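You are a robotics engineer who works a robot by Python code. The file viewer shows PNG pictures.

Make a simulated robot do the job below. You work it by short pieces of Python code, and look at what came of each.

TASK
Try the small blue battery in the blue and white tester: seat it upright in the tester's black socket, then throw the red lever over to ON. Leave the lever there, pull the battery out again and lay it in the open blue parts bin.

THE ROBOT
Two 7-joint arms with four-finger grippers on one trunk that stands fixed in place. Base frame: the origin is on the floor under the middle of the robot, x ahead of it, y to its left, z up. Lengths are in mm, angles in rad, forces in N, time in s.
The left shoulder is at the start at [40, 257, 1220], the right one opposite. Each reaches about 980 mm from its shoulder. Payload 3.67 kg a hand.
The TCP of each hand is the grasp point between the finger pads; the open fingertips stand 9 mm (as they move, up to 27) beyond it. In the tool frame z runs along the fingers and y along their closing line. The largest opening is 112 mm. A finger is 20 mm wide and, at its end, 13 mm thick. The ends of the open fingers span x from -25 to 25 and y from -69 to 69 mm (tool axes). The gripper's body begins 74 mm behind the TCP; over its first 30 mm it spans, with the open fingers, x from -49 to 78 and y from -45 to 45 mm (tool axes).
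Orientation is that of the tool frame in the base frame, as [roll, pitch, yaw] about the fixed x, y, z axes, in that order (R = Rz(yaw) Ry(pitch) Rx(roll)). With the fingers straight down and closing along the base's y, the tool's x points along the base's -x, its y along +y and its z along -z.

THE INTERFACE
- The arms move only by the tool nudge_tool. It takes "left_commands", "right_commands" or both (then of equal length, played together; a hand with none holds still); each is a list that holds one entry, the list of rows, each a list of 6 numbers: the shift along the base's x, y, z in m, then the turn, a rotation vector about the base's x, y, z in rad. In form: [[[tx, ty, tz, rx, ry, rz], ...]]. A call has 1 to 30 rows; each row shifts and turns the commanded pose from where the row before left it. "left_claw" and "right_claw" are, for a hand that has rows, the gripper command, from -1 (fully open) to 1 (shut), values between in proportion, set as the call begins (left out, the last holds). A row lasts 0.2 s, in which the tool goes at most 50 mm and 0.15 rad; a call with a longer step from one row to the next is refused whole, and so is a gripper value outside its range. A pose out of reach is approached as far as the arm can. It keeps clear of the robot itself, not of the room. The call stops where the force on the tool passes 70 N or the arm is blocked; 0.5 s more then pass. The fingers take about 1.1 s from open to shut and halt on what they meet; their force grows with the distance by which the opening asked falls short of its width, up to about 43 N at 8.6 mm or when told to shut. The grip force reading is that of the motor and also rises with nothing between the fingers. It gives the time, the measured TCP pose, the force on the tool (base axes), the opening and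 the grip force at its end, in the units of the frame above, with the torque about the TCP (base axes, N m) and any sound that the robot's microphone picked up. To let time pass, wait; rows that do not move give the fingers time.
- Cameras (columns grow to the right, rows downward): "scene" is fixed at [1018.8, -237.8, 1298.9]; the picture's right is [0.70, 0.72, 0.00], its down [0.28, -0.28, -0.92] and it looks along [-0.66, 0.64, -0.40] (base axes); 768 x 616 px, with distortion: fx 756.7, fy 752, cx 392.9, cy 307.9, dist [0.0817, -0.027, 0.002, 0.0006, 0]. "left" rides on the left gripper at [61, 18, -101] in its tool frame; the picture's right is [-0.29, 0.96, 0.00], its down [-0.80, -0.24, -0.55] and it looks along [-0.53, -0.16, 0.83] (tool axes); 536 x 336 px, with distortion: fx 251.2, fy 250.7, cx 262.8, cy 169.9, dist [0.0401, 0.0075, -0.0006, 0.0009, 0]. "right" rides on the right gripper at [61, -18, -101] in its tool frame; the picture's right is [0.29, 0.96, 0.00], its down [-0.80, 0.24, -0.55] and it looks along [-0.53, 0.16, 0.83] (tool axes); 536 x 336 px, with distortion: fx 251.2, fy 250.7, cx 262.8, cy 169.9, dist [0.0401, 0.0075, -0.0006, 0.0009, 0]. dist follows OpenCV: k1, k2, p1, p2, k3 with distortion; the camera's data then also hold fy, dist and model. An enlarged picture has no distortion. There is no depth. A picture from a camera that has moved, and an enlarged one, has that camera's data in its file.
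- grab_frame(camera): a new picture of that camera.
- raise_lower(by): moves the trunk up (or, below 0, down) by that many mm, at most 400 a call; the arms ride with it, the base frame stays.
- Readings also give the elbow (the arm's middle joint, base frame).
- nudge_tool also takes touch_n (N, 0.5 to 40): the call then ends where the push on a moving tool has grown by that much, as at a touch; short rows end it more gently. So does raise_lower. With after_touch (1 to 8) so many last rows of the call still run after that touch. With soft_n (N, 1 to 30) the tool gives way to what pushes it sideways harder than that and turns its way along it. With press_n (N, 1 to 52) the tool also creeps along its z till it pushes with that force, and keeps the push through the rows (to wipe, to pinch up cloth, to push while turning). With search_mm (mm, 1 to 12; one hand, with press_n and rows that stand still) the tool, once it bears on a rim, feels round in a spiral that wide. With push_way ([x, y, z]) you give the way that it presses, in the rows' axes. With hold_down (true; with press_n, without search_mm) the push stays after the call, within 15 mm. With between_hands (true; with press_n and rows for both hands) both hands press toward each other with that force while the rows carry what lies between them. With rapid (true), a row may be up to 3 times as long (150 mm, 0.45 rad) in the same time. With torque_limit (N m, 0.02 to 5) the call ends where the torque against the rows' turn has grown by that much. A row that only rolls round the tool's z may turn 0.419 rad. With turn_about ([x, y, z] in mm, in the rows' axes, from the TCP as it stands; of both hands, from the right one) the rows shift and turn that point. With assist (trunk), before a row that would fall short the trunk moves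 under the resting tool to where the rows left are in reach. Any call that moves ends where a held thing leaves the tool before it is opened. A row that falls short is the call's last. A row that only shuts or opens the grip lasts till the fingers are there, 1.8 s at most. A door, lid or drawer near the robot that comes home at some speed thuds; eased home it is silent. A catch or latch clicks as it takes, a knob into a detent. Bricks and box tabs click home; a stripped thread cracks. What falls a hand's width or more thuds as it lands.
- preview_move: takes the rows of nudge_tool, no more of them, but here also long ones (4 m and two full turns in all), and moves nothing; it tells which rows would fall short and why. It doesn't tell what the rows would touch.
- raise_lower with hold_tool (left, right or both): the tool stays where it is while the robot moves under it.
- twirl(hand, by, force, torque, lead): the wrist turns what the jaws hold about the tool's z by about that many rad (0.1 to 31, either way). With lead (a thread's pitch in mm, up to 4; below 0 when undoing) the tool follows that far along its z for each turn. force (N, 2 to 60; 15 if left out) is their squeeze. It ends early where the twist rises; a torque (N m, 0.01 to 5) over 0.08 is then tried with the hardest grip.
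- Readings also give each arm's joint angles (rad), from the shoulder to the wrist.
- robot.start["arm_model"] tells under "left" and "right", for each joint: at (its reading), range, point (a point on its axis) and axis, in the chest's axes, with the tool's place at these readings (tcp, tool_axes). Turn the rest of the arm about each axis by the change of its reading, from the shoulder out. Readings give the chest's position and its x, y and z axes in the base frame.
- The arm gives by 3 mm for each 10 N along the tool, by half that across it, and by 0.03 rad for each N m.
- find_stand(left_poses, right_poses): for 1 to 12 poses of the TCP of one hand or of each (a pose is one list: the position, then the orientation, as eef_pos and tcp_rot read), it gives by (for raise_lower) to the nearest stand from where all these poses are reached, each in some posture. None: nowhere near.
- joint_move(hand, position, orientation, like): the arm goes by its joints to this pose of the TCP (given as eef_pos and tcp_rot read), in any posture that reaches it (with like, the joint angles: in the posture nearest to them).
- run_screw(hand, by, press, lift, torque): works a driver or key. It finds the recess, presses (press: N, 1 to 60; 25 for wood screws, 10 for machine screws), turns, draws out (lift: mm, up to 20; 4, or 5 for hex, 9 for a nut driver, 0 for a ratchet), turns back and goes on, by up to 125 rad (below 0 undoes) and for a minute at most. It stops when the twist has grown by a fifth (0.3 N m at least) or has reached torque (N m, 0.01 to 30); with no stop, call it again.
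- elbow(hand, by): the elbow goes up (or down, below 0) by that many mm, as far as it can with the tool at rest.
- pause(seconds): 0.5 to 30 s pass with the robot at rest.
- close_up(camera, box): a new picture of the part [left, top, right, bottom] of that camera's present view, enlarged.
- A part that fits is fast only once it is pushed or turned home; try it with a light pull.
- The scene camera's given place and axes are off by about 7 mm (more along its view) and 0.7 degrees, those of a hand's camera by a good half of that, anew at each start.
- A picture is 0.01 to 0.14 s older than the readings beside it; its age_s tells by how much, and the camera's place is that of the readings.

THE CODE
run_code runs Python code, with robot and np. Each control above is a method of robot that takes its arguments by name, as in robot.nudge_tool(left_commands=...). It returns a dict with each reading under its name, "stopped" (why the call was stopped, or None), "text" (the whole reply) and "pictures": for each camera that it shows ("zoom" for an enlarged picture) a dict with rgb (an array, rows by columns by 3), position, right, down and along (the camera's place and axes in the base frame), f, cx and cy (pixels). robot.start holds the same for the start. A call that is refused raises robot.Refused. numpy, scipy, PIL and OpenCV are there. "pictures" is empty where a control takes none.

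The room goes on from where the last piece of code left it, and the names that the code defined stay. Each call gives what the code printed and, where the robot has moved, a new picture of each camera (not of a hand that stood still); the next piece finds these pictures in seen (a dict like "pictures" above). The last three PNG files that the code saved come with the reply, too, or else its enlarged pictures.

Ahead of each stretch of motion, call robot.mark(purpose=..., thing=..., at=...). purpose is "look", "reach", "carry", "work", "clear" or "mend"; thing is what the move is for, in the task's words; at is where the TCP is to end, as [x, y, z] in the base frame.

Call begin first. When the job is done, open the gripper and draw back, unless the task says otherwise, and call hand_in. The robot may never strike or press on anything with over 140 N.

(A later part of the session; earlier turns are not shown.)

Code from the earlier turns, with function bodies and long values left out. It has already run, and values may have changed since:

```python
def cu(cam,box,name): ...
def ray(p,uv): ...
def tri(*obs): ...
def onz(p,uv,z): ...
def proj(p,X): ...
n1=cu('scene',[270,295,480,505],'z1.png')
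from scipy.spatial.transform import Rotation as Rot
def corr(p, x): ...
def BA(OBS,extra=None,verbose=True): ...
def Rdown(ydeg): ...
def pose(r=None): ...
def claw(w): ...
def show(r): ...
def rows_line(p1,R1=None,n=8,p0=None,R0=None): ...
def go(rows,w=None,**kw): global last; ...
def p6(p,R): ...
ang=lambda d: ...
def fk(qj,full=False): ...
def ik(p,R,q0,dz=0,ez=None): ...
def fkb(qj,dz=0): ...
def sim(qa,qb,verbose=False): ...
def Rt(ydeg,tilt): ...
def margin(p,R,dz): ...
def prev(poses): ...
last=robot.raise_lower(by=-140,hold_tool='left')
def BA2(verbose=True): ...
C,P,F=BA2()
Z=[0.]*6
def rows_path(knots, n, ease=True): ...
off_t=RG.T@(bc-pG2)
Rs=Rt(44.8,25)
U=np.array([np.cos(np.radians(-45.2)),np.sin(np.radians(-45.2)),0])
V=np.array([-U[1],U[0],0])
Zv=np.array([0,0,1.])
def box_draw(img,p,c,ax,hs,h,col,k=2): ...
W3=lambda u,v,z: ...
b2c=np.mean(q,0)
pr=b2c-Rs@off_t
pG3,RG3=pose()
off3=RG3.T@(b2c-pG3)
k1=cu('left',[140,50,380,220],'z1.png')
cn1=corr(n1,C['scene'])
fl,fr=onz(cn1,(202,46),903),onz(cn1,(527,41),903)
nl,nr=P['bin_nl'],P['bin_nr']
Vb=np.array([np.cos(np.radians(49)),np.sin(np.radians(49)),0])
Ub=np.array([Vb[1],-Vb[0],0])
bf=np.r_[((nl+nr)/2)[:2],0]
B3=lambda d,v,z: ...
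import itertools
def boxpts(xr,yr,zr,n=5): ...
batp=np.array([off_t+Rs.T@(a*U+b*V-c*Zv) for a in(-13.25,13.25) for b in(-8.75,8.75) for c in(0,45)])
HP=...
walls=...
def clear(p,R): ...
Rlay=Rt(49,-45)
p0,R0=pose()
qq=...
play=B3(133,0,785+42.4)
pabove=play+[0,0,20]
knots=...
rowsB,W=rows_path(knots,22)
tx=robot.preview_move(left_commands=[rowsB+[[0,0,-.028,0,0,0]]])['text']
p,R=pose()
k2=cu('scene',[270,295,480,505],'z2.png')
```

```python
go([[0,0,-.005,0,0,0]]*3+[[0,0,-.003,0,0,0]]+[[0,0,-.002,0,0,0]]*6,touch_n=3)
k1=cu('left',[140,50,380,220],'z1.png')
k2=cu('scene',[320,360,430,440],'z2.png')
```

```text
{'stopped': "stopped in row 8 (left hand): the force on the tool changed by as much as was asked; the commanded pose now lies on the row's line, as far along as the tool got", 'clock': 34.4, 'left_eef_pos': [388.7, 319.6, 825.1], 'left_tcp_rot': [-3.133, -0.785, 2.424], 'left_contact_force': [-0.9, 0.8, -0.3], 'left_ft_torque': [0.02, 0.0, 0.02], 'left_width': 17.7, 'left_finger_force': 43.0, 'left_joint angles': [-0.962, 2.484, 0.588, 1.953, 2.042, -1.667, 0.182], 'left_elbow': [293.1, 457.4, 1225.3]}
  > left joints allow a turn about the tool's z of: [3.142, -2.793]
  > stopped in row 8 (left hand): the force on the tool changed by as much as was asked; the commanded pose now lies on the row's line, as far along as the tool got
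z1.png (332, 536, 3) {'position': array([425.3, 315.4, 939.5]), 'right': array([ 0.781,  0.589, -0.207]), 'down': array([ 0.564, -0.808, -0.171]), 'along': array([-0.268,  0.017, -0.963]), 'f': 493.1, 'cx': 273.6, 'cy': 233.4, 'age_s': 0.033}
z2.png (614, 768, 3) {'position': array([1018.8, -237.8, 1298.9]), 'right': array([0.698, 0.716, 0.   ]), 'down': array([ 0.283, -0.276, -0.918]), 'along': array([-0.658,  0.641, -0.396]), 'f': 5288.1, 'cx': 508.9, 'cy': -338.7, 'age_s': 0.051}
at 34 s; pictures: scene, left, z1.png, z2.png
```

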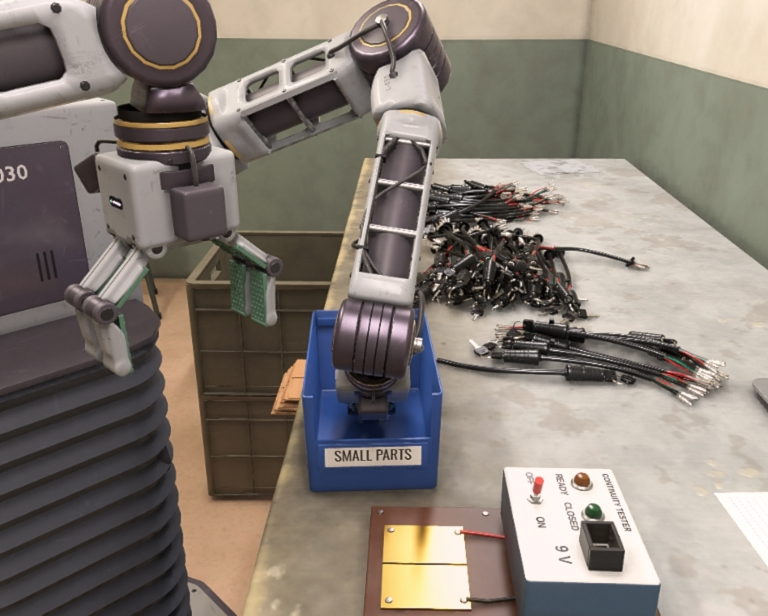

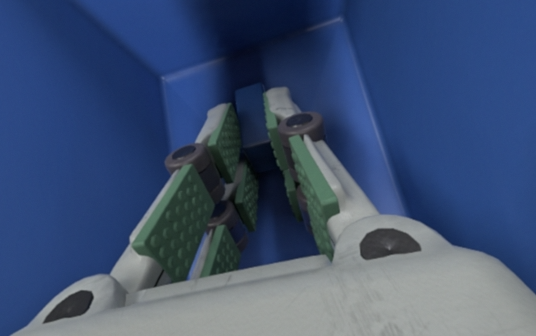

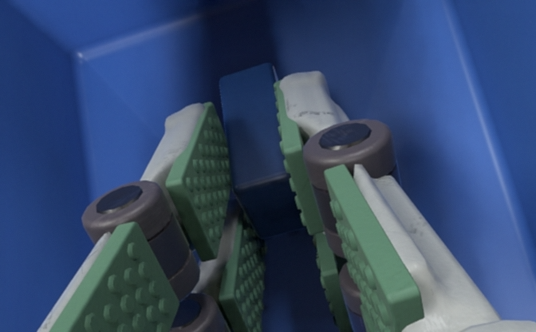

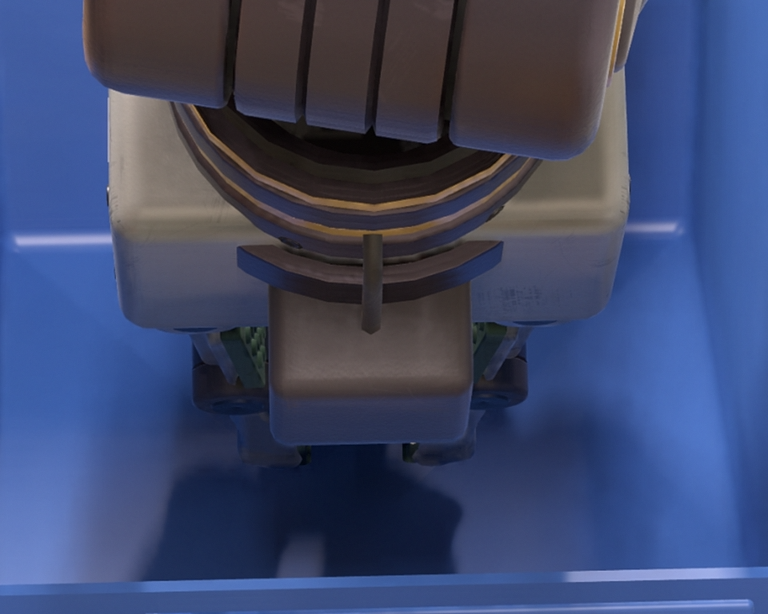

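```python
pend=B3(110,25,1050);Rend=Rt(52,-10)
p0,R0=pose()
rowsC,W=rows_path([(.5,B3(120,0,932),Rt(49,-35)),(1,pend,Rend)],11)
print([clear(w_[:3],Rot.from_rotvec(w_[3:]).as_matrix()@R0) for w_ in W])
tx=robot.preview_move(left_commands=[rowsC])['text'];print(tx);assert 'every' in tx
robot.mark(purpose='clear',thing='battery in the open blue parts bin',at=list(map(float,pend)))
go([Z]*3+rowsC,w=50)
e1=cu('scene',[270,295,480,505],'z1.png')
e2=cu('scene',[470,420,690,610],'z2.png')
```

```text
[13, 12, 13, 20, 25, 29, 37, 45, 62, 72, 84, 94]
every row is in reach
{'stopped': None, 'clock': 38.0, 'left_eef_pos': [424.9, 326.0, 1049.7], 'left_tcp_rot': [3.135, -0.175, 2.484], 'left_contact_force': [-0.8, 0.0, -0.1], 'left_ft_torque': [0.06, 0.02, -0.04], 'left_width': 49.6, 'left_finger_force': 0.0, 'left_joint angles': [-0.417, 2.084, 0.744, 2.032, 2.11, -1.759, 0.096], 'left_elbow': [140.5, 551.3, 1248.0]}
  > left joints allow a turn about the tool's z of: [3.142, -3.142]
z1.png (614, 768, 3) {'position': array([1018.8, -237.8, 1298.9]), 'right': array([0.698, 0.716, 0.   ]), 'down': array([ 0.283, -0.276, -0.918]), 'along': array([-0.658,  0.641, -0.396]), 'f': 2213.8, 'cx': 436.1, 'cy': 38.0, 'age_s': 0.084}
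z2.png (614, 768, 3) {'position': array([1018.8, -237.8, 1298.9]), 'right': array([0.698, 0.716, 0.   ]), 'down': array([ 0.283, -0.276, -0.918]), 'along': array([-0.658,  0.641, -0.396]), 'f': 2466.7, 'cx': -217.1, 'cy': -361.8, 'age_s': 0.084}
at 38 s; pictures: scene, left, z1.png, z2.png
```

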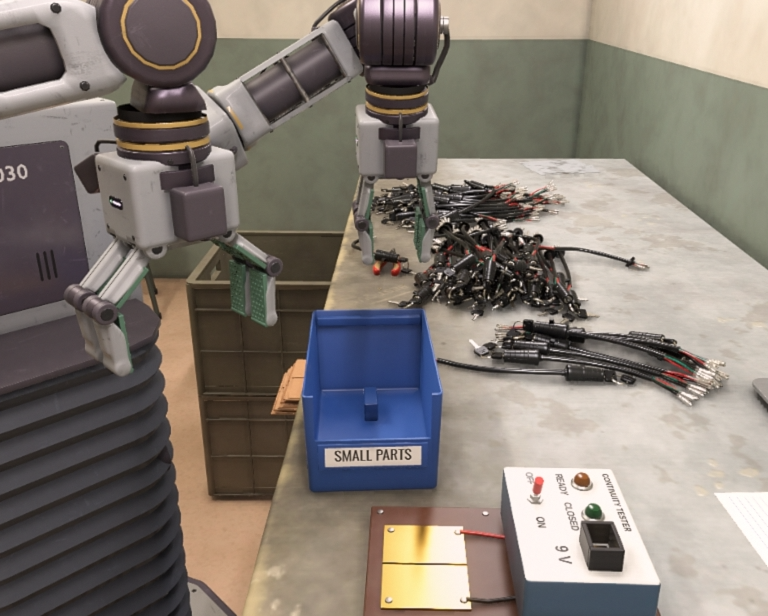

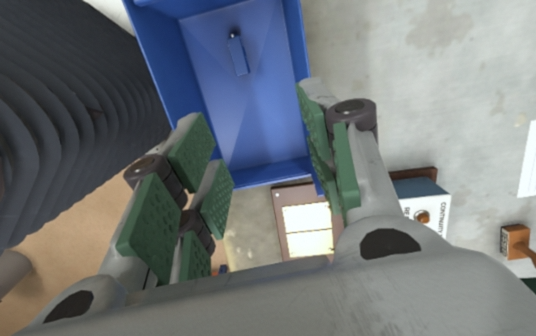

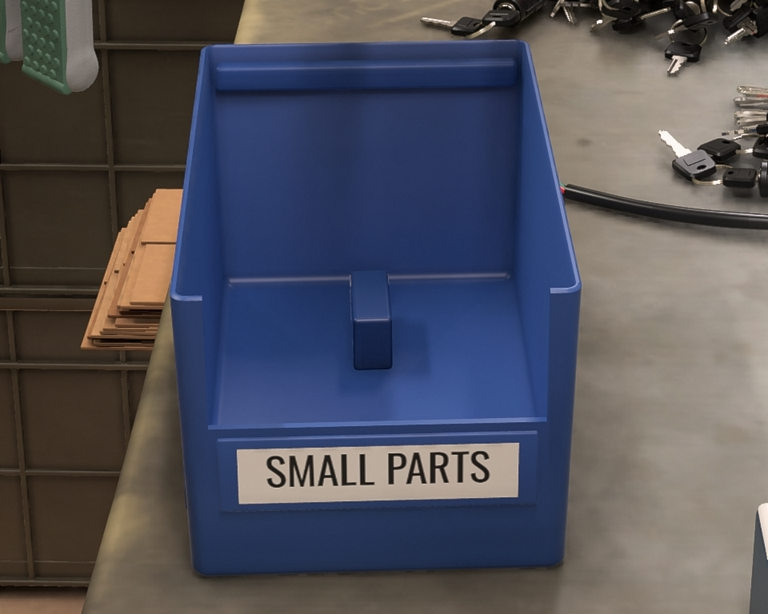

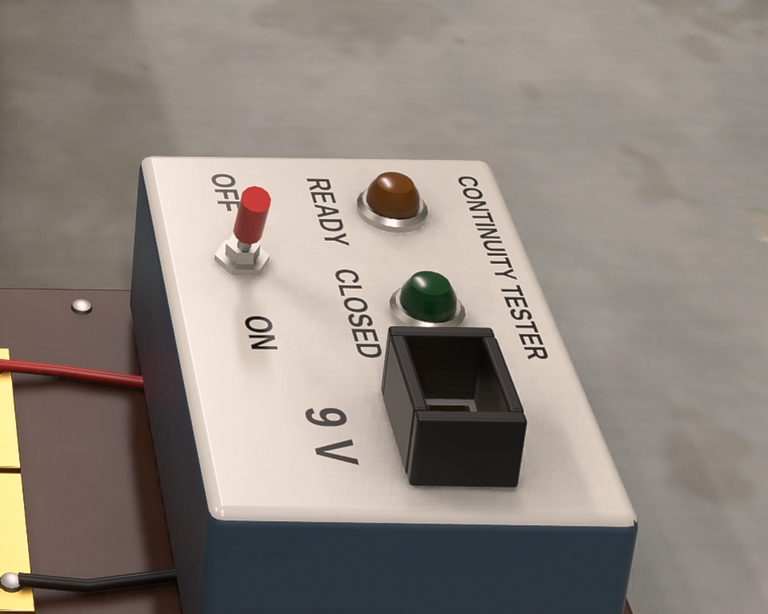

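Request:
hand_in()

```text
Handed in.
```

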